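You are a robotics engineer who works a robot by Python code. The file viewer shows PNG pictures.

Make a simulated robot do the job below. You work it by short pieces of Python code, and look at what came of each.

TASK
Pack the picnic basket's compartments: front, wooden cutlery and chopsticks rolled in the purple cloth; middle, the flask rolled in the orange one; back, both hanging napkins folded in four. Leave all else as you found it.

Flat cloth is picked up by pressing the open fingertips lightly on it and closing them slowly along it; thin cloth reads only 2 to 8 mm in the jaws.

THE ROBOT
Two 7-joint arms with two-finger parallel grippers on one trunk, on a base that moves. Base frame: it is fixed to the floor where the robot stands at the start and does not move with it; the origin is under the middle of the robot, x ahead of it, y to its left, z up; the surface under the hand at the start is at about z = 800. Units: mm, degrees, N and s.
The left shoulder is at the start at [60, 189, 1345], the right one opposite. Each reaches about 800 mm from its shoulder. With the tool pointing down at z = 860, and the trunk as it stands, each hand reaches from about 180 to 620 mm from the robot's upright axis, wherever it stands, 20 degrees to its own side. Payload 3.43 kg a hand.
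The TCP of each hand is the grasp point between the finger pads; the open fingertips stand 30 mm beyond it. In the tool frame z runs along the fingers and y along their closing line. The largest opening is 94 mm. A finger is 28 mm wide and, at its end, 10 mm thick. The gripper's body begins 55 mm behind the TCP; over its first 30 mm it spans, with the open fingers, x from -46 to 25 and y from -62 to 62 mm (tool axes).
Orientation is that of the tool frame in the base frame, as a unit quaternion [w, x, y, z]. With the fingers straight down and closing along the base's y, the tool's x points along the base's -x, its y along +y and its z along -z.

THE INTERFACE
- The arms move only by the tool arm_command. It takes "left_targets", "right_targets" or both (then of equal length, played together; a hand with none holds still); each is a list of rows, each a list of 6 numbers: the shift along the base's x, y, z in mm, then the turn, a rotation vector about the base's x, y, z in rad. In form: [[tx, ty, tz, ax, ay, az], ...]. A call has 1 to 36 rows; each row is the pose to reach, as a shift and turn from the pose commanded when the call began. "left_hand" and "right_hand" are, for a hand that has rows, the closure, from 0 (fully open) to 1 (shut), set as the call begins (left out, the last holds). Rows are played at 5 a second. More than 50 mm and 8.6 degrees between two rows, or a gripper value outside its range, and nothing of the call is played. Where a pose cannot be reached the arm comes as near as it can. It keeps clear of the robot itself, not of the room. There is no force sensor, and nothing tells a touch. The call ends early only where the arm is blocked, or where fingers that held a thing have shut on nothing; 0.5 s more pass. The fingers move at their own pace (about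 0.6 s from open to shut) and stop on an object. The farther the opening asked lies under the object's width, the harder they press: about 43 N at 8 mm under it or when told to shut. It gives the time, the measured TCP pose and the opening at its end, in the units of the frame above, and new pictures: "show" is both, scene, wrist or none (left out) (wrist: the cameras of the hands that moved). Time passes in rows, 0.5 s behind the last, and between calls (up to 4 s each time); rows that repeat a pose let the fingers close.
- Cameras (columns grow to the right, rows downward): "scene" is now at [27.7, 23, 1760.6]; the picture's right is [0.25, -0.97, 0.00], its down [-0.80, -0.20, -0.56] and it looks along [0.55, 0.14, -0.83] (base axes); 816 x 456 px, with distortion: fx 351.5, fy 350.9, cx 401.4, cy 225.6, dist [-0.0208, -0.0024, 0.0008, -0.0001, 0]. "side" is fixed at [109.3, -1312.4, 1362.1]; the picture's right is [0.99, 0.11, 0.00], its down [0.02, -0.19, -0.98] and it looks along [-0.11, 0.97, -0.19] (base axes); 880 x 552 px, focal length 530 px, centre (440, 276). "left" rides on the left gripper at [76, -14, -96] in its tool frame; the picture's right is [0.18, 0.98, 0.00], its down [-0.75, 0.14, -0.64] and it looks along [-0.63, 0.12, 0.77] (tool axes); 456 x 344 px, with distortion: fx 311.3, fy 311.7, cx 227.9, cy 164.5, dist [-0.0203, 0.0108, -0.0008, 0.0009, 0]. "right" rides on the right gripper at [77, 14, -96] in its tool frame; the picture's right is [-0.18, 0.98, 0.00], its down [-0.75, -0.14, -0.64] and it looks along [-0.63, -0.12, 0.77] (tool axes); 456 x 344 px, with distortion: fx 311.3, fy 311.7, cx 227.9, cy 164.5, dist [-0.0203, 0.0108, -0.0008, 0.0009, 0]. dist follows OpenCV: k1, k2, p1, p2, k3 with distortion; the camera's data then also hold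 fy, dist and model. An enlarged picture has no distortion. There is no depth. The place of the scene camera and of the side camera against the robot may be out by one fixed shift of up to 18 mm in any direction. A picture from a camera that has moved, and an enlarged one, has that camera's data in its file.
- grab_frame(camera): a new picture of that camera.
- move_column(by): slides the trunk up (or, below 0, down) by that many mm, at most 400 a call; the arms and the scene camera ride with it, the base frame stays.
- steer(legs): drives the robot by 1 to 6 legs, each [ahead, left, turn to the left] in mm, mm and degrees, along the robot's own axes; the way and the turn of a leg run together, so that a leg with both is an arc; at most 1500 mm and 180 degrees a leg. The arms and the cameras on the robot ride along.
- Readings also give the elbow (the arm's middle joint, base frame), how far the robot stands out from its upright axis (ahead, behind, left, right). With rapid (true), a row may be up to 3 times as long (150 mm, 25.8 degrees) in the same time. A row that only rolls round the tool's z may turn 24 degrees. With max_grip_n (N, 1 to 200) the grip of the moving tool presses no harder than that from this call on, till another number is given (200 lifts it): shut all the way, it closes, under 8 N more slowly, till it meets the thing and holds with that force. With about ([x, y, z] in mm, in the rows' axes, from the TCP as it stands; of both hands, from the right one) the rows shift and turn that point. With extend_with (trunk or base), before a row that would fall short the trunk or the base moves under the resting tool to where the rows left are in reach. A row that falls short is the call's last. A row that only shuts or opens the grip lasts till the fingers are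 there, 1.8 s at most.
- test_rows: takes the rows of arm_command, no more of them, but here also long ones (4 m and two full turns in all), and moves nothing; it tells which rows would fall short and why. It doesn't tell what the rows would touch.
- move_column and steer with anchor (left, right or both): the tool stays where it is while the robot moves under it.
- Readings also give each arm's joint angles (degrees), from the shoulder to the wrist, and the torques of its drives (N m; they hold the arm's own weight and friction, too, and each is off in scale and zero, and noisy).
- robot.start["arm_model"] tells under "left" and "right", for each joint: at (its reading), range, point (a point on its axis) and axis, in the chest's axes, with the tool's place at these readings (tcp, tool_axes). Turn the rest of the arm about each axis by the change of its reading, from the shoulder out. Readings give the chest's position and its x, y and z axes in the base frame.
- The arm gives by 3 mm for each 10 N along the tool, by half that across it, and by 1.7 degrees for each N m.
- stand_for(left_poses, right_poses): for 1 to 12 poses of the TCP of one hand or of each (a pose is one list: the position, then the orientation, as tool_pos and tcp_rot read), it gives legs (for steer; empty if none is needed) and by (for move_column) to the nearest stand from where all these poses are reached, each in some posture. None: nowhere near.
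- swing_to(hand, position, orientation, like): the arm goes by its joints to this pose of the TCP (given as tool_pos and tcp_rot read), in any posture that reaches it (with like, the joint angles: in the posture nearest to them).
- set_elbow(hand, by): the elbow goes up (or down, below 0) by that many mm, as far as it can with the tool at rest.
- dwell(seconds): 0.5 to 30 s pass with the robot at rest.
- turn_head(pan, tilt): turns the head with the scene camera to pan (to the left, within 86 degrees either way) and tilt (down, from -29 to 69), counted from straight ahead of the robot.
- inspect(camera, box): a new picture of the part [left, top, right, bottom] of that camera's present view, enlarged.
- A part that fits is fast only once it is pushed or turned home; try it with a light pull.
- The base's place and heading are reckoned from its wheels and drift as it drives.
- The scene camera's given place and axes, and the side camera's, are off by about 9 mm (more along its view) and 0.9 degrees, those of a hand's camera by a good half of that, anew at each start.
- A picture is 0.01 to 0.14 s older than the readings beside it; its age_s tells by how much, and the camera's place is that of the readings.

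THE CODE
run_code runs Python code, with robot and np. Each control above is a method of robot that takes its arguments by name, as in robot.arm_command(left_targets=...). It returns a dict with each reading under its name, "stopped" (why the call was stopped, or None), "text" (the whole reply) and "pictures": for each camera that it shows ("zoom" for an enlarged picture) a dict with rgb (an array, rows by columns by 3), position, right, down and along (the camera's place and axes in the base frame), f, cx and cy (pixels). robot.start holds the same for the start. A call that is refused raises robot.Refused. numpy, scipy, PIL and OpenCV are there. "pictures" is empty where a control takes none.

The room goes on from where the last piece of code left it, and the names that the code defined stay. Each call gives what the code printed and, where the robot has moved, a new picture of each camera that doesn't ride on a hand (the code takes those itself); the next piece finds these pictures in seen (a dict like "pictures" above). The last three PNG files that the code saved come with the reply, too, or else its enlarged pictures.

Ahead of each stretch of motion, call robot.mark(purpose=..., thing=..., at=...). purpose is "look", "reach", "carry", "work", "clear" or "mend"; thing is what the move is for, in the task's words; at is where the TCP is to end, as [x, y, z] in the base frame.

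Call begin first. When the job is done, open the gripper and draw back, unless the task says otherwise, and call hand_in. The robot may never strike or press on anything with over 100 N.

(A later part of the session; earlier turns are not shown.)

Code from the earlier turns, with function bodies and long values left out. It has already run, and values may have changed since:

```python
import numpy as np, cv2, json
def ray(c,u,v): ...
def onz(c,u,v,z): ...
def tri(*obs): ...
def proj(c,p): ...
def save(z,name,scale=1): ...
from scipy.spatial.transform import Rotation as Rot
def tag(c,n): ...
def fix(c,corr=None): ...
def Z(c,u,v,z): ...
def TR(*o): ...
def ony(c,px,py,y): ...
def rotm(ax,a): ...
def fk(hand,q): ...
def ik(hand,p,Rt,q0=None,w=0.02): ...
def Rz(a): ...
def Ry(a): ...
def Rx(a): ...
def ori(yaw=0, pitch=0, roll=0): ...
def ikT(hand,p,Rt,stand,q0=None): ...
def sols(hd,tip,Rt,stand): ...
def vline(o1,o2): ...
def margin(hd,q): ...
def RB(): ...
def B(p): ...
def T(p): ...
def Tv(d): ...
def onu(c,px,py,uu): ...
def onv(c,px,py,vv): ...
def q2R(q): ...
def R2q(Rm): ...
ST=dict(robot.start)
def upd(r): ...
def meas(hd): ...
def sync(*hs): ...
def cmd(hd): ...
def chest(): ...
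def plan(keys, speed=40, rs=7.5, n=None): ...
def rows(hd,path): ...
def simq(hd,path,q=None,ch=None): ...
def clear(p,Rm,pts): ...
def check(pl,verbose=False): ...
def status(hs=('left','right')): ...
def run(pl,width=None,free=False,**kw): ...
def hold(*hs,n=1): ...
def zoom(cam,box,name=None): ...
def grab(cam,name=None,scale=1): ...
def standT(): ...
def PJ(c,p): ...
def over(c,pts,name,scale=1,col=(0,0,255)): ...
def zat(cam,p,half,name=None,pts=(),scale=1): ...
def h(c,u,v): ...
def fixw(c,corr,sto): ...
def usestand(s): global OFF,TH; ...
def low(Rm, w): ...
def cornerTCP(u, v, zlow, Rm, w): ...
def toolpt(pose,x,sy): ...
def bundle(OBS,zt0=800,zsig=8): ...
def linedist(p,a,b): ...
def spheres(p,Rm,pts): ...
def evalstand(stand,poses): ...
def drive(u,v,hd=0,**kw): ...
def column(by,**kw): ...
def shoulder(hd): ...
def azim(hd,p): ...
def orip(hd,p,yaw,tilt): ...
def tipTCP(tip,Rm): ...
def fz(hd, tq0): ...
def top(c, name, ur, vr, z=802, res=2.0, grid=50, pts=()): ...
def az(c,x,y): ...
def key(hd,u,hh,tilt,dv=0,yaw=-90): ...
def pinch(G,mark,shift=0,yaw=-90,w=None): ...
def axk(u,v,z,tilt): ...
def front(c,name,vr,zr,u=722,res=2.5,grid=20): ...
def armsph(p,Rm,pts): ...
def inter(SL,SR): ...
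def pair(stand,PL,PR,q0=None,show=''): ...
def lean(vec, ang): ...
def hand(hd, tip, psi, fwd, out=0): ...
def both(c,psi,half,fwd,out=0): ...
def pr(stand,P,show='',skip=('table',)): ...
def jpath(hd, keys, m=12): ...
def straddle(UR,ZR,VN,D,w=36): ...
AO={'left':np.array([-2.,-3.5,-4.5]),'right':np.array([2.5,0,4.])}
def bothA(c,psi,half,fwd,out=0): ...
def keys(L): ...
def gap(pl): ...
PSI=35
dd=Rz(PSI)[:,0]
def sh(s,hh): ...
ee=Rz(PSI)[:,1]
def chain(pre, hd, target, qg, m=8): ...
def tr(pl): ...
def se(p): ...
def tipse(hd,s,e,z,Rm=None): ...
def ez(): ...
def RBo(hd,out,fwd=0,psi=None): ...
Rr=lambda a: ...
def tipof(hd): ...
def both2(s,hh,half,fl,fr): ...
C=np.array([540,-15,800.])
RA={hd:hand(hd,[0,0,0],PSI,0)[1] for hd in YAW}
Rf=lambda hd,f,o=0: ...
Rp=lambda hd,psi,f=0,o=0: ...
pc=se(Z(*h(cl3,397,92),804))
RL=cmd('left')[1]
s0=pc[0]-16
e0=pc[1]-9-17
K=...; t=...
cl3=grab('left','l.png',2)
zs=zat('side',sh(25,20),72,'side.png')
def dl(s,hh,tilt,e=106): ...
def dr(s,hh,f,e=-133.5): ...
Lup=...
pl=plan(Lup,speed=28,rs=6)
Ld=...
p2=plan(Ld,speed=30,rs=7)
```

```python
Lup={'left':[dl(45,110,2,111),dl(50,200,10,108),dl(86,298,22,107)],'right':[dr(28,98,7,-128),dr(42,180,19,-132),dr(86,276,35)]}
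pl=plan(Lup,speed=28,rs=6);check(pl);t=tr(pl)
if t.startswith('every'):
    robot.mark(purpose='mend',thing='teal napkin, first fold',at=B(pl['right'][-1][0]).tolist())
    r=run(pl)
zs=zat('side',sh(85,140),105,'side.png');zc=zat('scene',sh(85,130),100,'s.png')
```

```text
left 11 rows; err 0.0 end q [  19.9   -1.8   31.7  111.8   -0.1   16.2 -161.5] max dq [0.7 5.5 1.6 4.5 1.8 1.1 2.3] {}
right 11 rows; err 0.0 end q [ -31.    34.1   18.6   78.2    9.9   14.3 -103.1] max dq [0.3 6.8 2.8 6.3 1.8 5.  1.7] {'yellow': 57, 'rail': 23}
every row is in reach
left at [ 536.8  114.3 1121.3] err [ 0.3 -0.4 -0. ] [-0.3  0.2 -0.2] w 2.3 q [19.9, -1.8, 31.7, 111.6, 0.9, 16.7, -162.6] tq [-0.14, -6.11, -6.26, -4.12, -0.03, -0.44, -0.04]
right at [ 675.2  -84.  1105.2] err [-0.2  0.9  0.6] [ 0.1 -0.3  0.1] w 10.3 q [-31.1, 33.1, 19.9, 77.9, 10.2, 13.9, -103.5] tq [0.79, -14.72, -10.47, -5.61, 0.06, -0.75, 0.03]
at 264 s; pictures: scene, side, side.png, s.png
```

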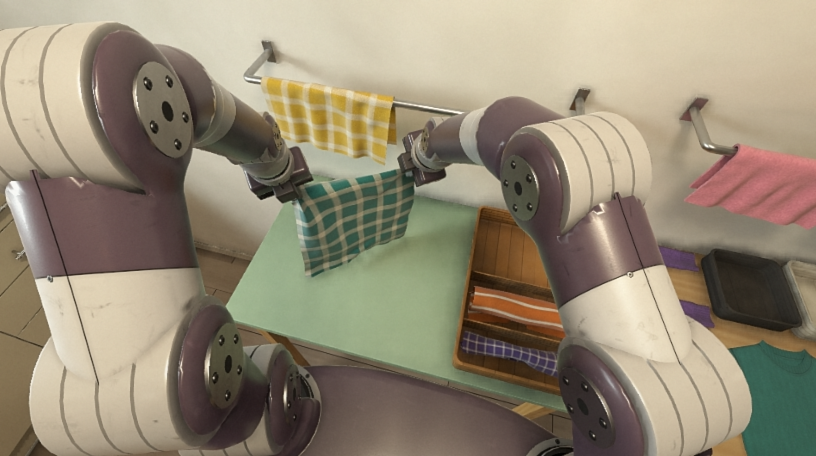

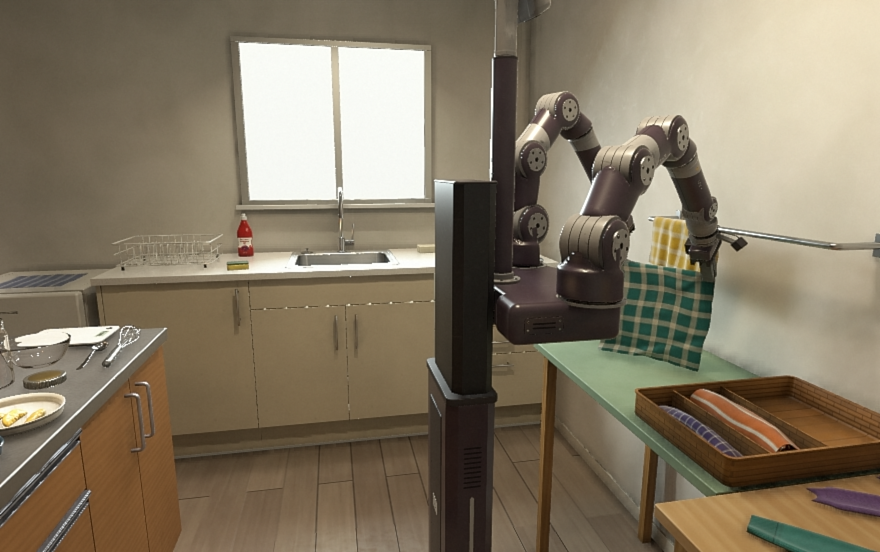

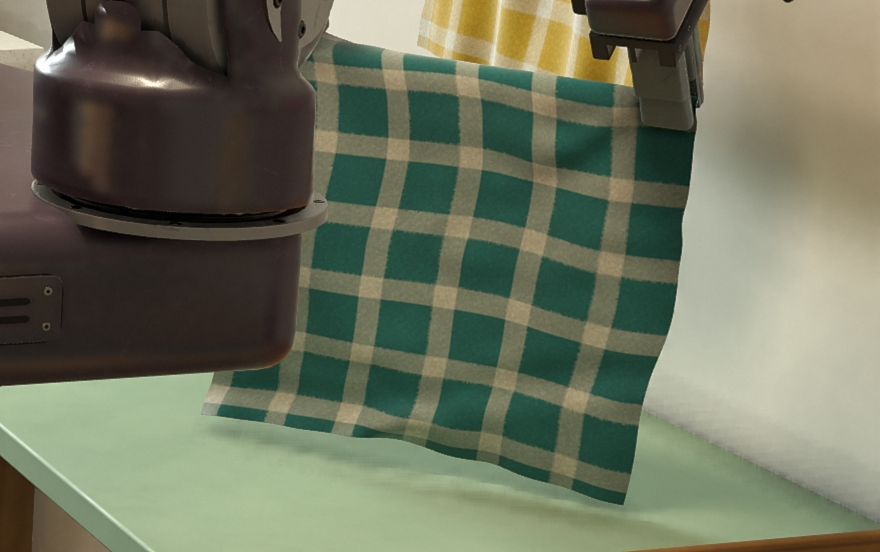

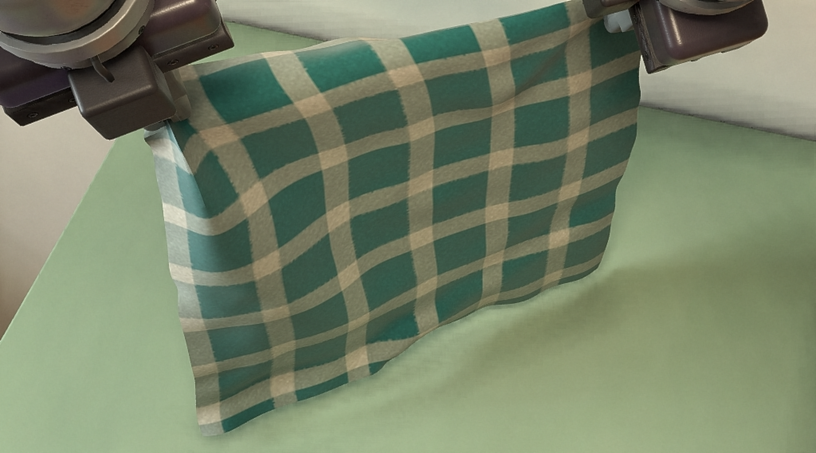

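```python
for a,b in(((201,415),(199,436)),((272,424),(285,406)),((343,435),(358,381)),((413,444),(426,333)),((486,462),(490,305)),((560,486),(553,289)),((623,505),(600,267))):
    p,e=TR((zs,*a),(zc,*b));print(se(p),e)
zs2=zat('side',sh(85,140),105,'side.png')
```

```text
[ 61.5 157.4 807.4] [0.5, 0.5]
[ 59.  100.9 814.8] [0.7, 0.7]
[ 59.7  50.6 818.4] [1.5, 1.5]
[ 75.1   2.7 820.5] [2.6, 2.6]
[ 83.4 -44.5 817.1] [2.2, 2.2]
[ 85.7 -91.5 810.8] [0.1, 0.1]
[  95.1 -129.5  804.9] [0.1, 0.1]
at 264 s; pictures: side.png
```

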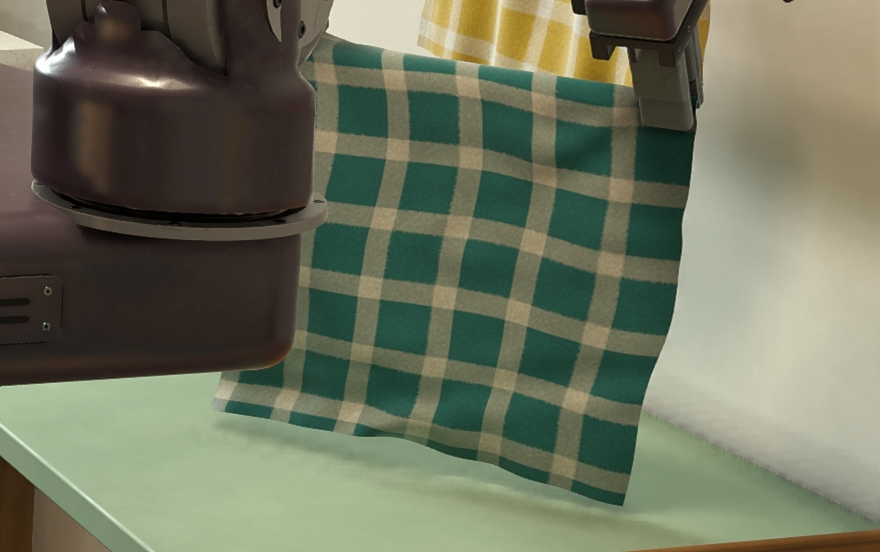

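```python
Ld={'left':[dl(s,hh,t_,107) for s,hh,t_ in((55,285,19),(18,262,13),(-32,213,5),(-112,130,0))],'right':[dr(s,hh,f) for s,hh,f in((55,264,31),(18,241,24),(-32,193,13),(-112,110,0))]}
pl=plan(Ld,speed=26,rs=6);check(pl);gap(pl);t=tr(pl)
if t.startswith('every'):
    robot.mark(purpose='mend',thing='teal napkin, first fold',at=B(pl['right'][-1][0]).tolist())
    r=run(pl)
zs=zat('side',sh(-20,50),85,'side.png');c=grab('scene');top(c,'t.png',(340,720),(-240,200),z=802,res=2.0);cl3=grab('left','l.png',2)
```

```text
left 11 rows; err 0.0 end q [   5.     4.4   55.9  119.3   -3.4    0.4 -143.4] max dq [2.  1.7 4.4 2.8 1.1 3.8 3.1] {}
right 11 rows; err 0.0 end q [-30.3  38.3  27.8  89.4   0.   24.4 -94.9] max dq [0.2 1.9 1.1 3.2 1.8 2.4 1.6] {'rail': 32}
every row is in reach
gap [148 147 145 143 142 140 139 138 137 137 136]
left at [384.6   4.8 955.7] err [-0.3 -0.1  0.2] [-0.1 -0.  -0.2] w 2.3 q [5.0, 1.1, 58.3, 118.3, 2.0, 2.2, -149.0] tq [0.03, -5.74, -5.06, -1.52, 0.07, 0.07, -0.08]
right at [ 526.8 -188.5  943.8] err [-0.5  0.1 -0.2] [-0.1 -0.1  0.3] w 10.3 q [-30.4, 41.9, 19.3, 95.9, -0.2, 22.8, -94.8] tq [0.28, -13.78, -8.56, -3.15, 0.0, 0.18, -0.01]
at 267 s; pictures: scene, side, side.png, t.png, l.png
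```

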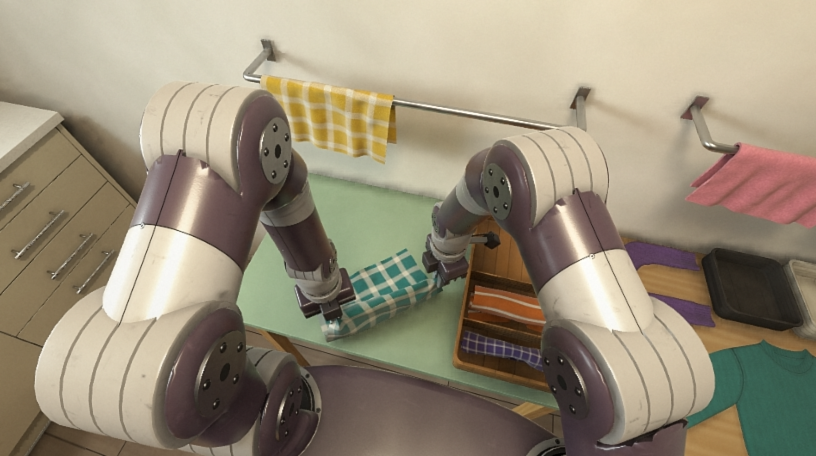

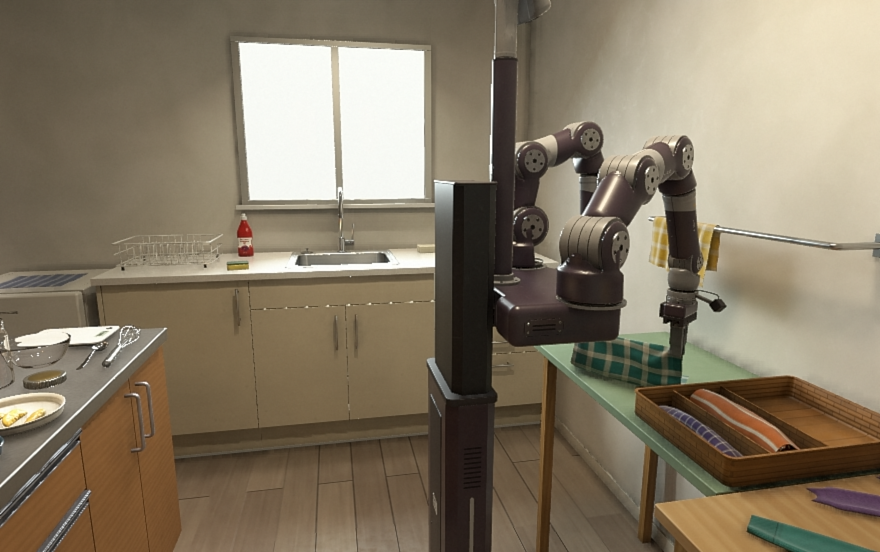

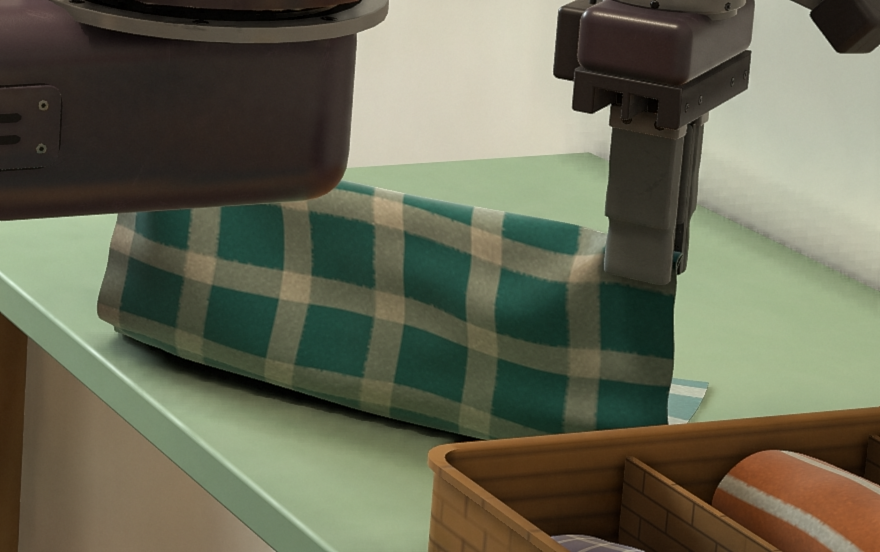

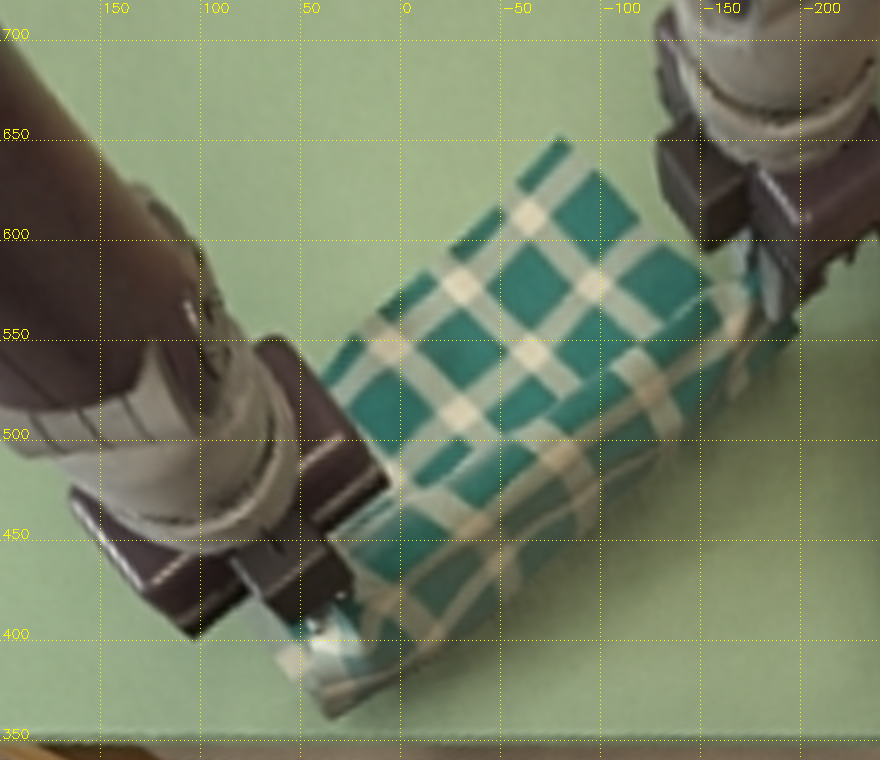

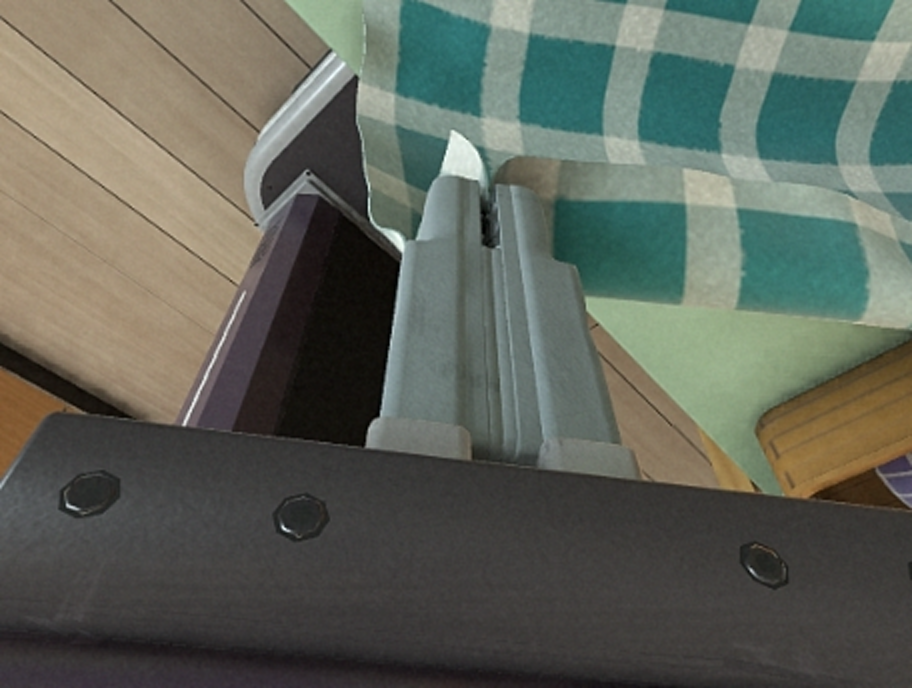

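```python
def setframe(c,psi):
    global C,PSI,dd,ee
    C=np.array([c[0],c[1],800.]);PSI=psi;dd=Rz(psi)[:,0];ee=Rz(psi)[:,1]
setframe((494.5,-33),44)
print(se(tipof('left')-AO['left']),se(tipof('right')-AO['right']))
def pt(hd,s,e,hh,Rm): return (tipTCP(C+s*dd+e*ee+[0,0,hh]+AO[hd],Rm),Rm)
Lf={'left':[pt('left',s,e,hh,Rp('left',ps)) for s,e,hh,ps in((-25,106,108,-50),(10,106,72,-48),(34,106,42,-46),(45,106,20,-46))],
    'right':[pt('right',s,e,hh,Rp('right',ps)) for s,e,hh,ps in((-56,-134,92,38),(-22,-134,64,41),(2,-134,38,43),(13,-134,20,44))]}
pl=plan(Lf,speed=20,rs=6);check(pl);gap(pl);t=tr(pl)
if t.startswith('every'):
    robot.mark(purpose='mend',thing='teal napkin, first fold',at=B(pl['right'][-1][0]).tolist())
    r=run(pl)
cr3=grab('right','r.png',2);c=grab('scene');top(c,'t.png',(320,700),(-240,200),z=803,res=2.0);cl3=grab('left','l.png',2)
```

```text
[-48.6 104.5 930. ] [ -86.3 -133.   910. ]
left 9 rows; err 0.0 end q [  17.5   31.5   58.8   88.3   -0.1    1.3 -153.1] max dq [2.2 4.1 0.6 4.  2.2 0.5 1.5] {}
right 9 rows; err 0.0 end q [ -33.    72.1    9.3   63.    -0.    35.6 -101.2] max dq [0.4 4.2 1.4 4.4 0.2 1.8 1.2] {}
every row is in reach
gap [137 138 138 138 138 139 139 139 139]
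left at [451.7  70.4 845.5] err [ 0.5 -0.6  0. ] [-0.1 -0.  -0.2] w 2.3 q [17.3, 25.1, 68.9, 81.2, 1.8, 4.7, -155.0] tq [-0.2, -8.57, -5.13, -1.2, 0.01, -0.03, -0.01]
right at [ 599.5 -119.9  854.1] err [0.1 0.4 0.1] [0.2 0.  0.1] w 10.3 q [-32.9, 74.7, 2.4, 68.7, 0.2, 34.1, -101.6] tq [0.22, -18.0, -9.59, -3.55, -0.09, -0.09, 0.06]
at 269 s; pictures: scene, side, r.png, t.png, l.png
```

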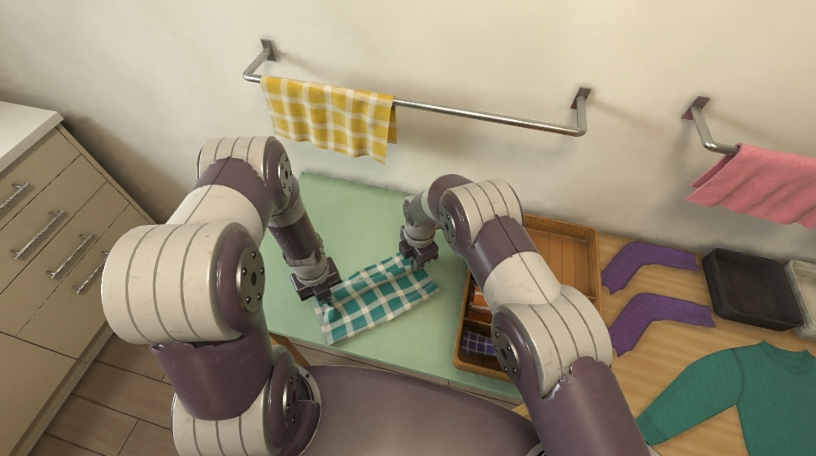

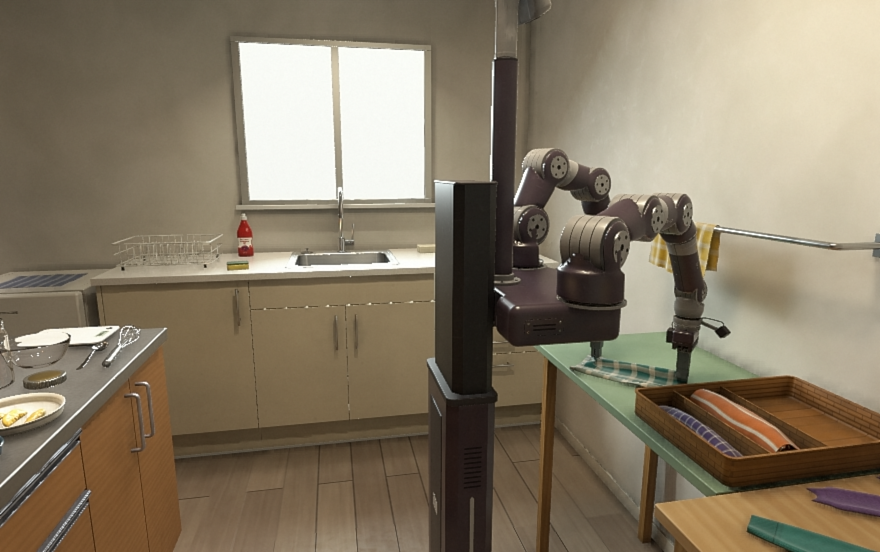

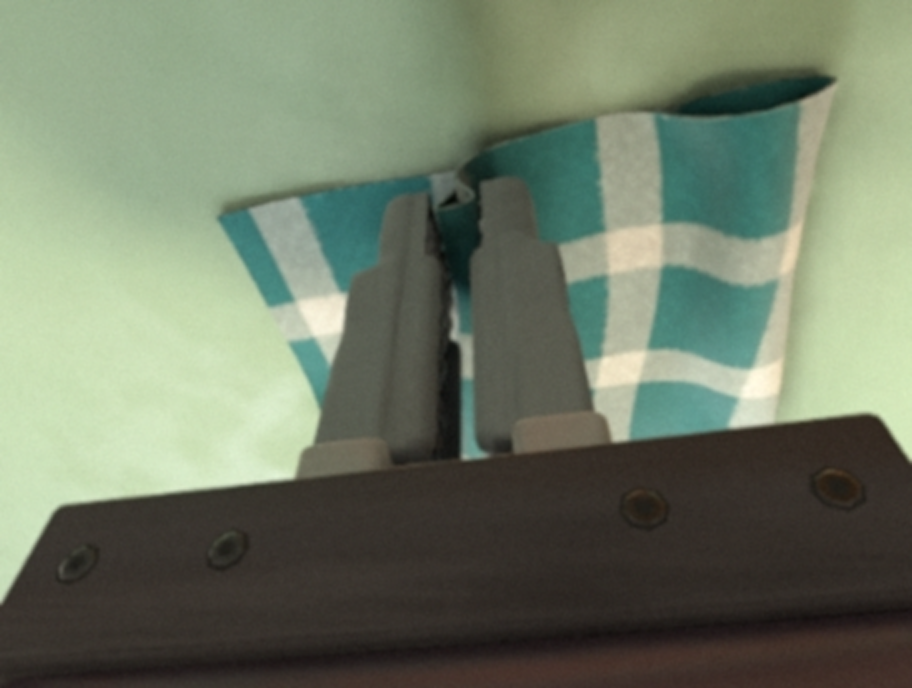

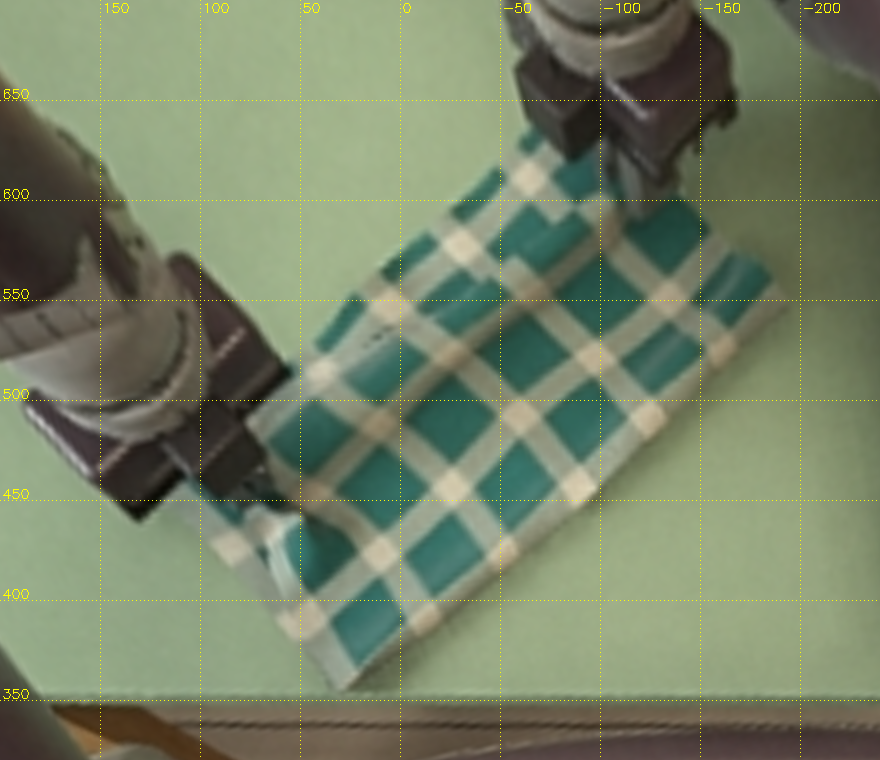

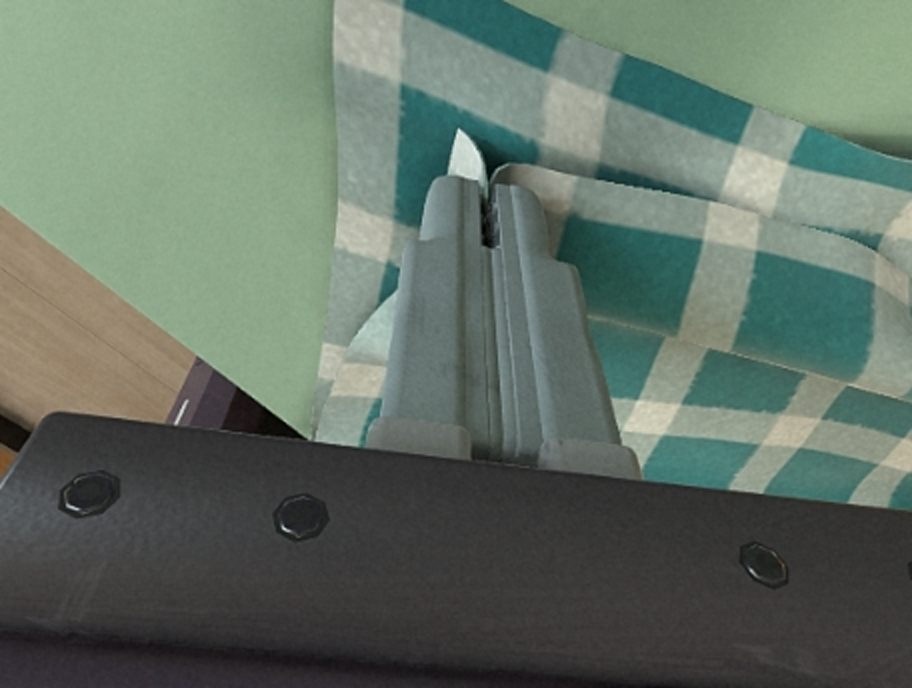

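```python
for nm,x,y in(('corner',219,217),('s6 outer at edge',268,307),('edge',320,410),('h2',432,178)): print('R low',nm,se(Z(*h(cr3,x,y),805)-AO['right']))
for nm,x,y,zz in(('h5 far',598,118,810),('h5 near',655,113,810),('crease',836,78,812)): print('R top',nm,se(Z(*h(cr3,x,y),zz)-AO['right']))
for nm,x,y in(('left edge h1',334,55),('left edge h2',335,200),('edge s2 L',565,30),('edge s2 R',622,55),('edge s3 L',752,107),('edge s3 R',805,127),('edge',900,157)): print('L low',nm,se(Z(*h(cl3,x,y),797)-AO['left']))
for nm,x,y,zz in(('edge s2',520,166,815),('edge s3 L',708,203,815),('edge s3 R',760,213,815)): print('L top',nm,se(Z(*h(cl3,x,y),zz)-AO['left']))
zs=zat('side',sh(0,10),75,'side.png')
```

```text
R low corner [  80.  -141.3  801. ]
R low s6 outer at edge [  78.4 -109.7  801. ]
R low edge [ 77.6 -63.3 801. ]
R low h2 [  20.5 -142.1  801. ]
R top h5 far [ -21.5 -152.5  806. ]
R top h5 near [ -34.4 -151.3  806. ]
R top crease [ -72.9 -153.1  808. ]
L low left edge h1 [ 72.3 142.7 801.5]
L low left edge h2 [ 36.9 140.7 801.5]
L low edge s2 L [ 85.8  94.4 801.5]
L low edge s2 R [ 83.   80.6 801.5]
L low edge s3 L [ 77.3  47.1 801.5]
L low edge s3 R [ 75.1  32.4 801.5]
L low edge [ 72.2   5.4 801.5]
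L top edge s2 [ 61.9 100.  819.5]
L top edge s3 L [ 60.5  56.4 819.5]
L top edge s3 R [ 60.1  43.6 819.5]
at 269 s; pictures: side.png
```

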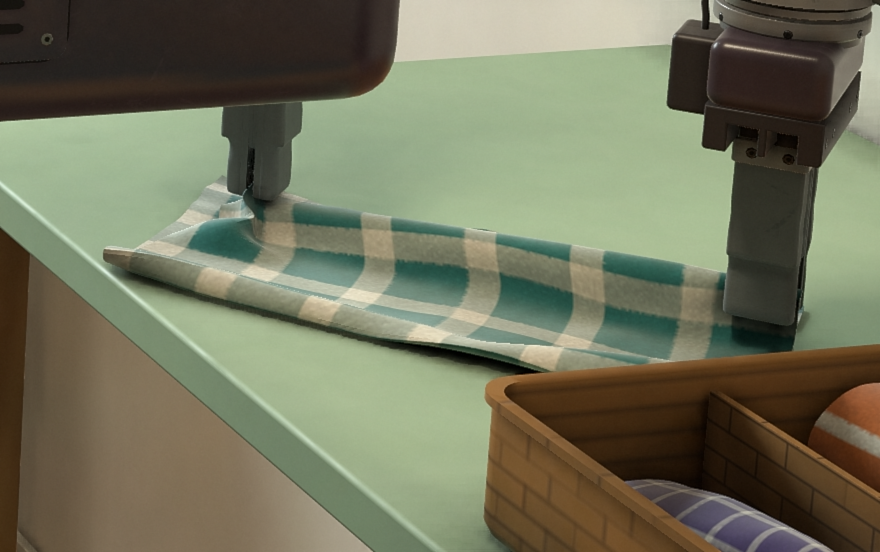

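```python
Lf={'left':[pt('left',s,106,hh,Rp('left',-46)) for s,hh in((0,70),(-50,116),(-62,98),(-42,78),(-12,52),(18,27),(42,9))],
    'right':[pt('right',s,-134,hh,Rp('right',44)) for s,hh in((-28,60),(-82,98),(-94,72),(-68,62),(-38,44),(-12,24),(8,9))]}
pl=plan(Lf,speed=22,rs=6);check(pl);t=tr(pl)
if t.startswith('every'):
    robot.mark(purpose='mend',thing='teal napkin, first fold',at=B(pl['right'][-1][0]).tolist())
    r=run(pl)
zs=zat('side',sh(0,10),75,'side.png');c=grab('scene');top(c,'t.png',(320,700),(-240,200),z=803,res=2.0);cr3=grab('right','r.png',2)
```

```text
left 15 rows; err 0.0 end q [  17.1   30.7   64.    83.6   -0.8    1.6 -152.1] max dq [2.9 5.9 3.1 5.9 3.1 4.  2.9] {}
right 15 rows; err 0.0 end q [ -32.8   76.     2.6   68.4   -0.    32.9 -101.4] max dq [0.7 5.  1.6 5.9 0.2 3.4 0.7] {}
every row is in reach
left at [449.1  68.2 834.6] err [ 0.  -0.7  0.1] [-0.4  0.  -0.2] w 2.3 q [17.1, 21.3, 80.6, 70.2, 1.5, 7.9, -154.5] tq [0.19, -7.49, -5.06, -1.71, -0.01, -0.02, -0.04]
right at [ 595.3 -123.6  842.5] err [-0.5  0.2 -0.5] [0.2 0.  0.1] w 10.3 q [-32.9, 79.2, -4.0, 72.8, 0.3, 31.9, -101.7] tq [0.05, -17.96, -9.47, -3.64, -0.18, -0.01, 0.08]
at 273 s; pictures: scene, side, side.png, t.png, r.png
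```

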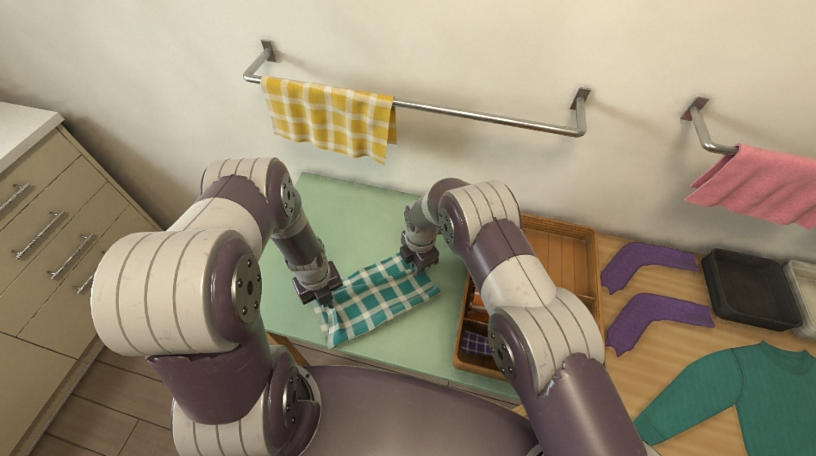

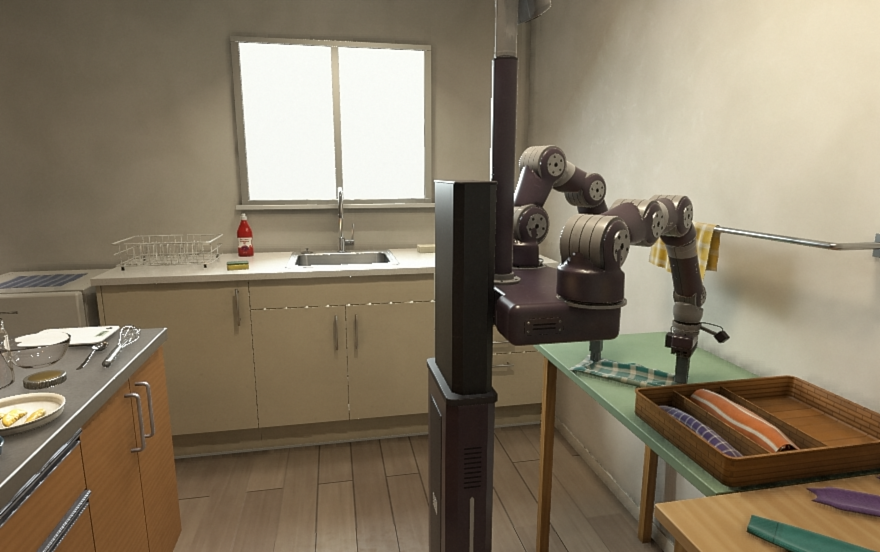

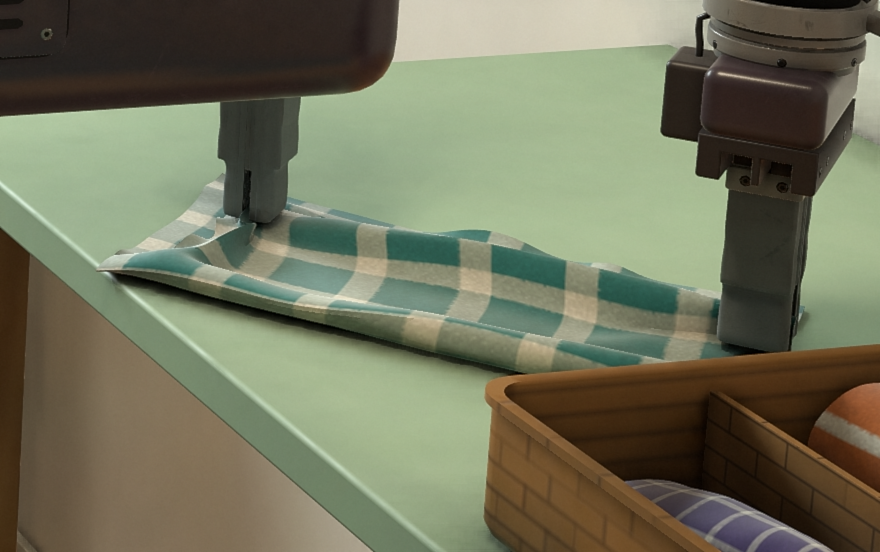

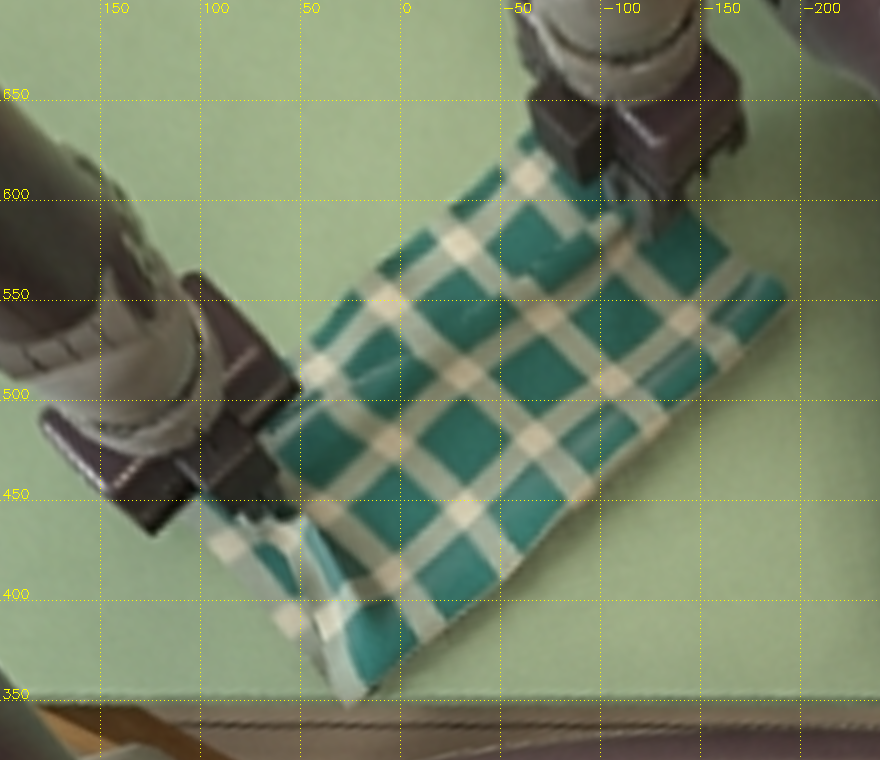

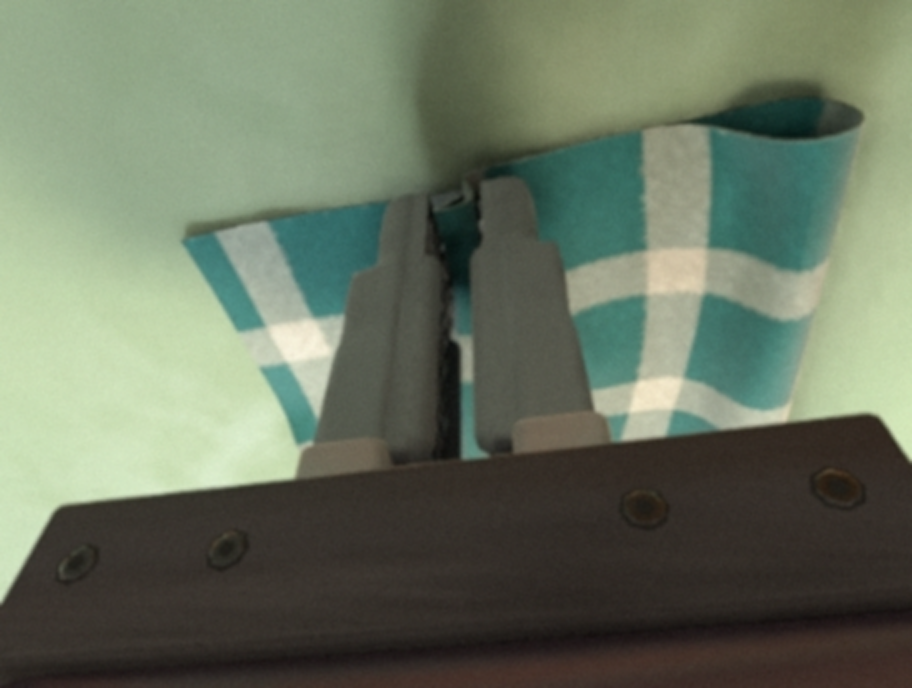

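```python
rel={'left':[pt('left',43,e,hh,Rp('left',-46)) for e,hh in((112,9),(122,9),(134,11),(142,22),(138,42))],
     'right':[pt('right',s,-134,hh,Rp('right',44)) for s,hh in((16,9),(28,9),(42,10),(54,18),(54,42))]}
PB={'left':pt('left',55,2,62,Rp('left',-46,0,18)),'right':pt('right',-60,-3,62,Rp('right',-46,0,8))}
cl_=chain(rel['left'],'left',PB['left'],[8,55,20,80,15,40,-155],m=12);cr_=chain(rel['right'],'right',PB['right'],[-49,45,28,85,0,15,5],m=12)
cr_=cr_[:5]+[(np.array([p[0],p[1],max(p[2],880)]),Rm) for p,Rm in cr_[5:]];cl_=cl_[:5]+[(np.array([p[0],p[1],max(p[2],872)]),Rm) for p,Rm in cl_[5:]]
pl={'left':cl_,'right':cr_};check(pl,True);gap(pl);t=tr(pl)
def maxstep(pl): return max(np.degrees(Rot.from_matrix(a[1]@b[1].T).magnitude()) for hd in pl for a,b in zip(pl[hd],[cmd(hd)]+pl[hd])),max(np.linalg.norm(a[0]-b[0]) for hd in pl for a,b in zip(pl[hd],[cmd(hd)]+pl[hd]))
print(maxstep(pl))
```

```text
left 17 rows; err 0.0 end q [   9.5   35.4   59.9   56.3   14.5   44.3 -157.2] max dq [2.3 4.5 1.9 3.5 1.6 3.5 2.4] {}
    [445.6  73.9 834.5] [  18.3   21.5   80.6   70.    -0.1    7.8 -154. ] 0.0
    [438.7  81.1 834.5] [  20.2   20.9   81.1   70.7   -0.1    7.2 -155.9] 0.0
    [430.3  89.8 836.5] [  22.5   19.8   81.6   71.9   -0.1    6.6 -158.2] 0.0
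    [424.8  95.5 847.5] [  24.1   16.7   81.7   74.4   -0.1    7.1 -159.8] 0.0
    [427.6  92.6 867.5] [  23.3   12.3   80.8   77.9   -0.1    8.9 -159. ] 0.0
    [438.1  90.  872. ] [  22.2   13.4   78.9   76.5    1.3   12.5 -159.1] 0.0
    [448.5  86.5 873.1] [  21.    15.4   77.1   74.5    2.5   15.6 -159. ] 0.0
    [458.8  82.2 875.4] [  19.9   17.1   75.3   72.7    3.6   18.9 -158.8] 0.0
    [468.9  77.1 877.4] [  18.7   19.    73.5   70.8    4.8   22.  -158.6] 0.0
    [478.8  71.2 879.2] [  17.6   20.9   71.7   69.     5.9   25.1 -158.4] 0.0
    [488.4  64.5 880.8] [  16.4   22.9   70.    67.1    7.1   28.1 -158.2] 0.0
    [497.7  57.1 882.1] [  15.3   24.9   68.2   65.2    8.2   31.  -158. ] 0.0
    [506.6  48.9 883.2] [  14.1   27.    66.5   63.4    9.4   33.8 -157.8] 0.0
    [515.   40.1 884.1] [  13.    29.1   64.8   61.5   10.7   36.5 -157.6] 0.0
    [523.   30.5 884.9] [  11.8   31.2   63.1   59.7   11.9   39.2 -157.5] 0.0
    [530.5  20.4 885.5] [  10.7   33.3   61.5   58.    13.2   41.8 -157.3] 0.0
    [537.3   9.6 886. ] [   9.5   35.4   59.9   56.3   14.5   44.3 -157.2] 0.0
right 17 rows; err 0.0 end q [-49.3  55.7   7.  103.9  -7.7   5.4  12.6] max dq [ 1.3  4.1  2.5  5.5  2.   4.  10.8] {}
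    [ 601.6 -118.3  843. ] [ -33.    81.1   -5.1   69.5   -0.    34.4 -101.2] 0.0
    [ 610.2 -109.9  843. ] [ -33.3   83.6   -6.4   65.2   -0.    37.6 -100.9] 0.0
    [ 620.3 -100.2  844. ] [ -33.6   86.7   -8.    59.7   -0.    41.6 -100.6] 0.0
    [628.9 -91.9 852. ] [ -33.8   88.6   -9.5   55.4   -0.    45.4 -100.4] 0.0
    [628.9 -91.9 876. ] [ -33.8   84.5   -9.5   59.2   -0.    45.7 -100.4] 0.0
    [617.9 -85.9 880. ] [-35.1  81.7  -8.5  63.4  -0.4  42.7 -91.2] 0.0
    [606.  -80.8 880. ] [-36.4  79.5  -7.5  67.1  -0.8  39.5 -82.1] 0.0
    [593.3 -76.5 880. ] [-37.7  77.4  -6.4  70.7  -1.1  36.2 -72.9] 0.0
    [579.8 -73.1 880.1] [-39.   75.2  -5.2  74.4  -1.5  32.9 -63.8] 0.0
    [565.7 -70.6 881.7] [-40.3  72.8  -4.   78.3  -1.9  29.6 -54.6] 0.0
    [550.9 -69.  883.3] [-41.5  70.4  -2.8  82.2  -2.3  26.2 -45.4] 0.0
    [535.6 -68.3 885.2] [-42.8  68.   -1.5  86.   -2.8  22.9 -36.2] 0.0
    [519.8 -68.7 887.1] [-44.1  65.6  -0.2  89.8  -3.3  19.4 -26.9] 0.0
    [503.6 -70.  889.2] [-45.4  63.2   1.2  93.6  -3.9  16.  -17.5] 0.0
    [487.  -72.2 891.3] [-46.7  60.8   2.7  97.3  -4.6  12.5  -8. ] 0.0
    [470.1 -75.5 893.5] [-48.   58.4   4.5 100.9  -5.6   8.9   1.8] 0.0
    [452.9 -79.7 895.7] [-49.3  55.7   7.  103.9  -7.7   5.4  12.6] 0.0
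every row is in reach
gap [145 154 165 174 170 148 126 105  85  67  53  43  40  43  44  52  66]
(np.float64(7.623840436421241), np.float64(24.0))
at 273 s; pictures: scene, side
```

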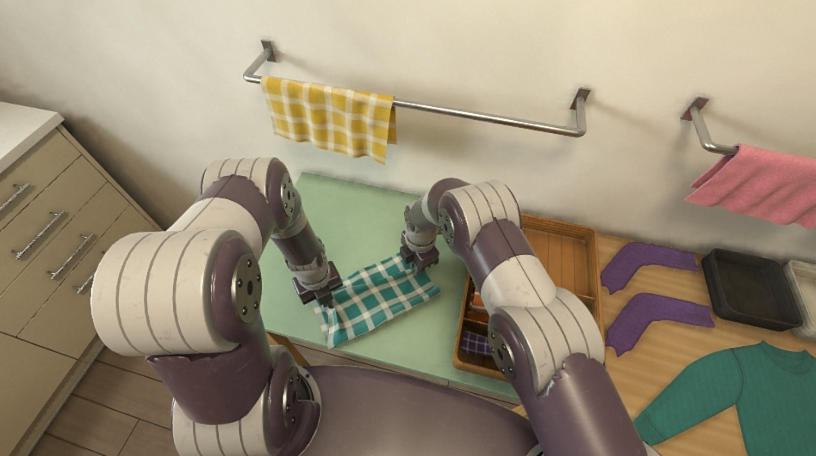

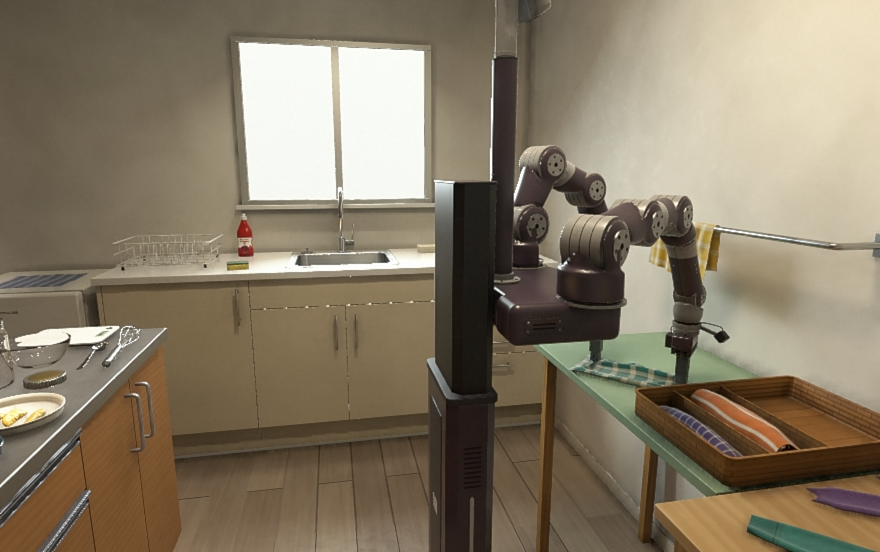

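```python
PB['right']=pt('right',-60,-3,62,Rp('right',-46,0,2))
cr_=chain(rel['right'],'right',PB['right'],[-49,45,28,85,0,15,5],m=12);cr_=cr_[:5]+[(np.array([p[0],p[1],max(p[2],880)]),Rm) for p,Rm in cr_[5:]]
pl={'left':cl_,'right':cr_};gap(pl);t=tr(pl);print(t,maxstep(pl))
if t.startswith('every'):
    robot.mark(purpose='reach',thing='teal napkin, midline',at=B(pl['right'][-1][0]).tolist())
    r=run(pl,width={'left':36,'right':40})
cl3=grab('left','l.png',2);cr3=grab('right','r.png',2);zs=zat('side',sh(0,10),75,'side.png')
```

```text
gap [145 154 165 174 170 147 125 104  84  66  51  40  36  38  37  43  54]
every row is in reach (np.float64(7.511799936739263), np.float64(24.0))
left at [536.8   8.3 885.8] err [-0.5 -1.3 -0.2] [-0.3  0.2 -0. ] w 36.1 q [9.4, 35.3, 59.5, 57.0, 15.0, 44.1, -157.5] tq [-0.11, -10.61, -6.4, -2.97, 0.15, 0.22, -0.06]
right at [455.3 -77.6 895.7] err [ 0.1 -0.  -0.3] [-0.1  0.1 -0. ] w 40.3 q [-49.0, 57.3, 6.1, 98.5, -0.9, 16.0, 5.6] tq [-0.63, -15.15, -8.68, -3.02, 0.09, 0.05, 0.03]
at 277 s; pictures: scene, side, l.png, r.png, side.png
```

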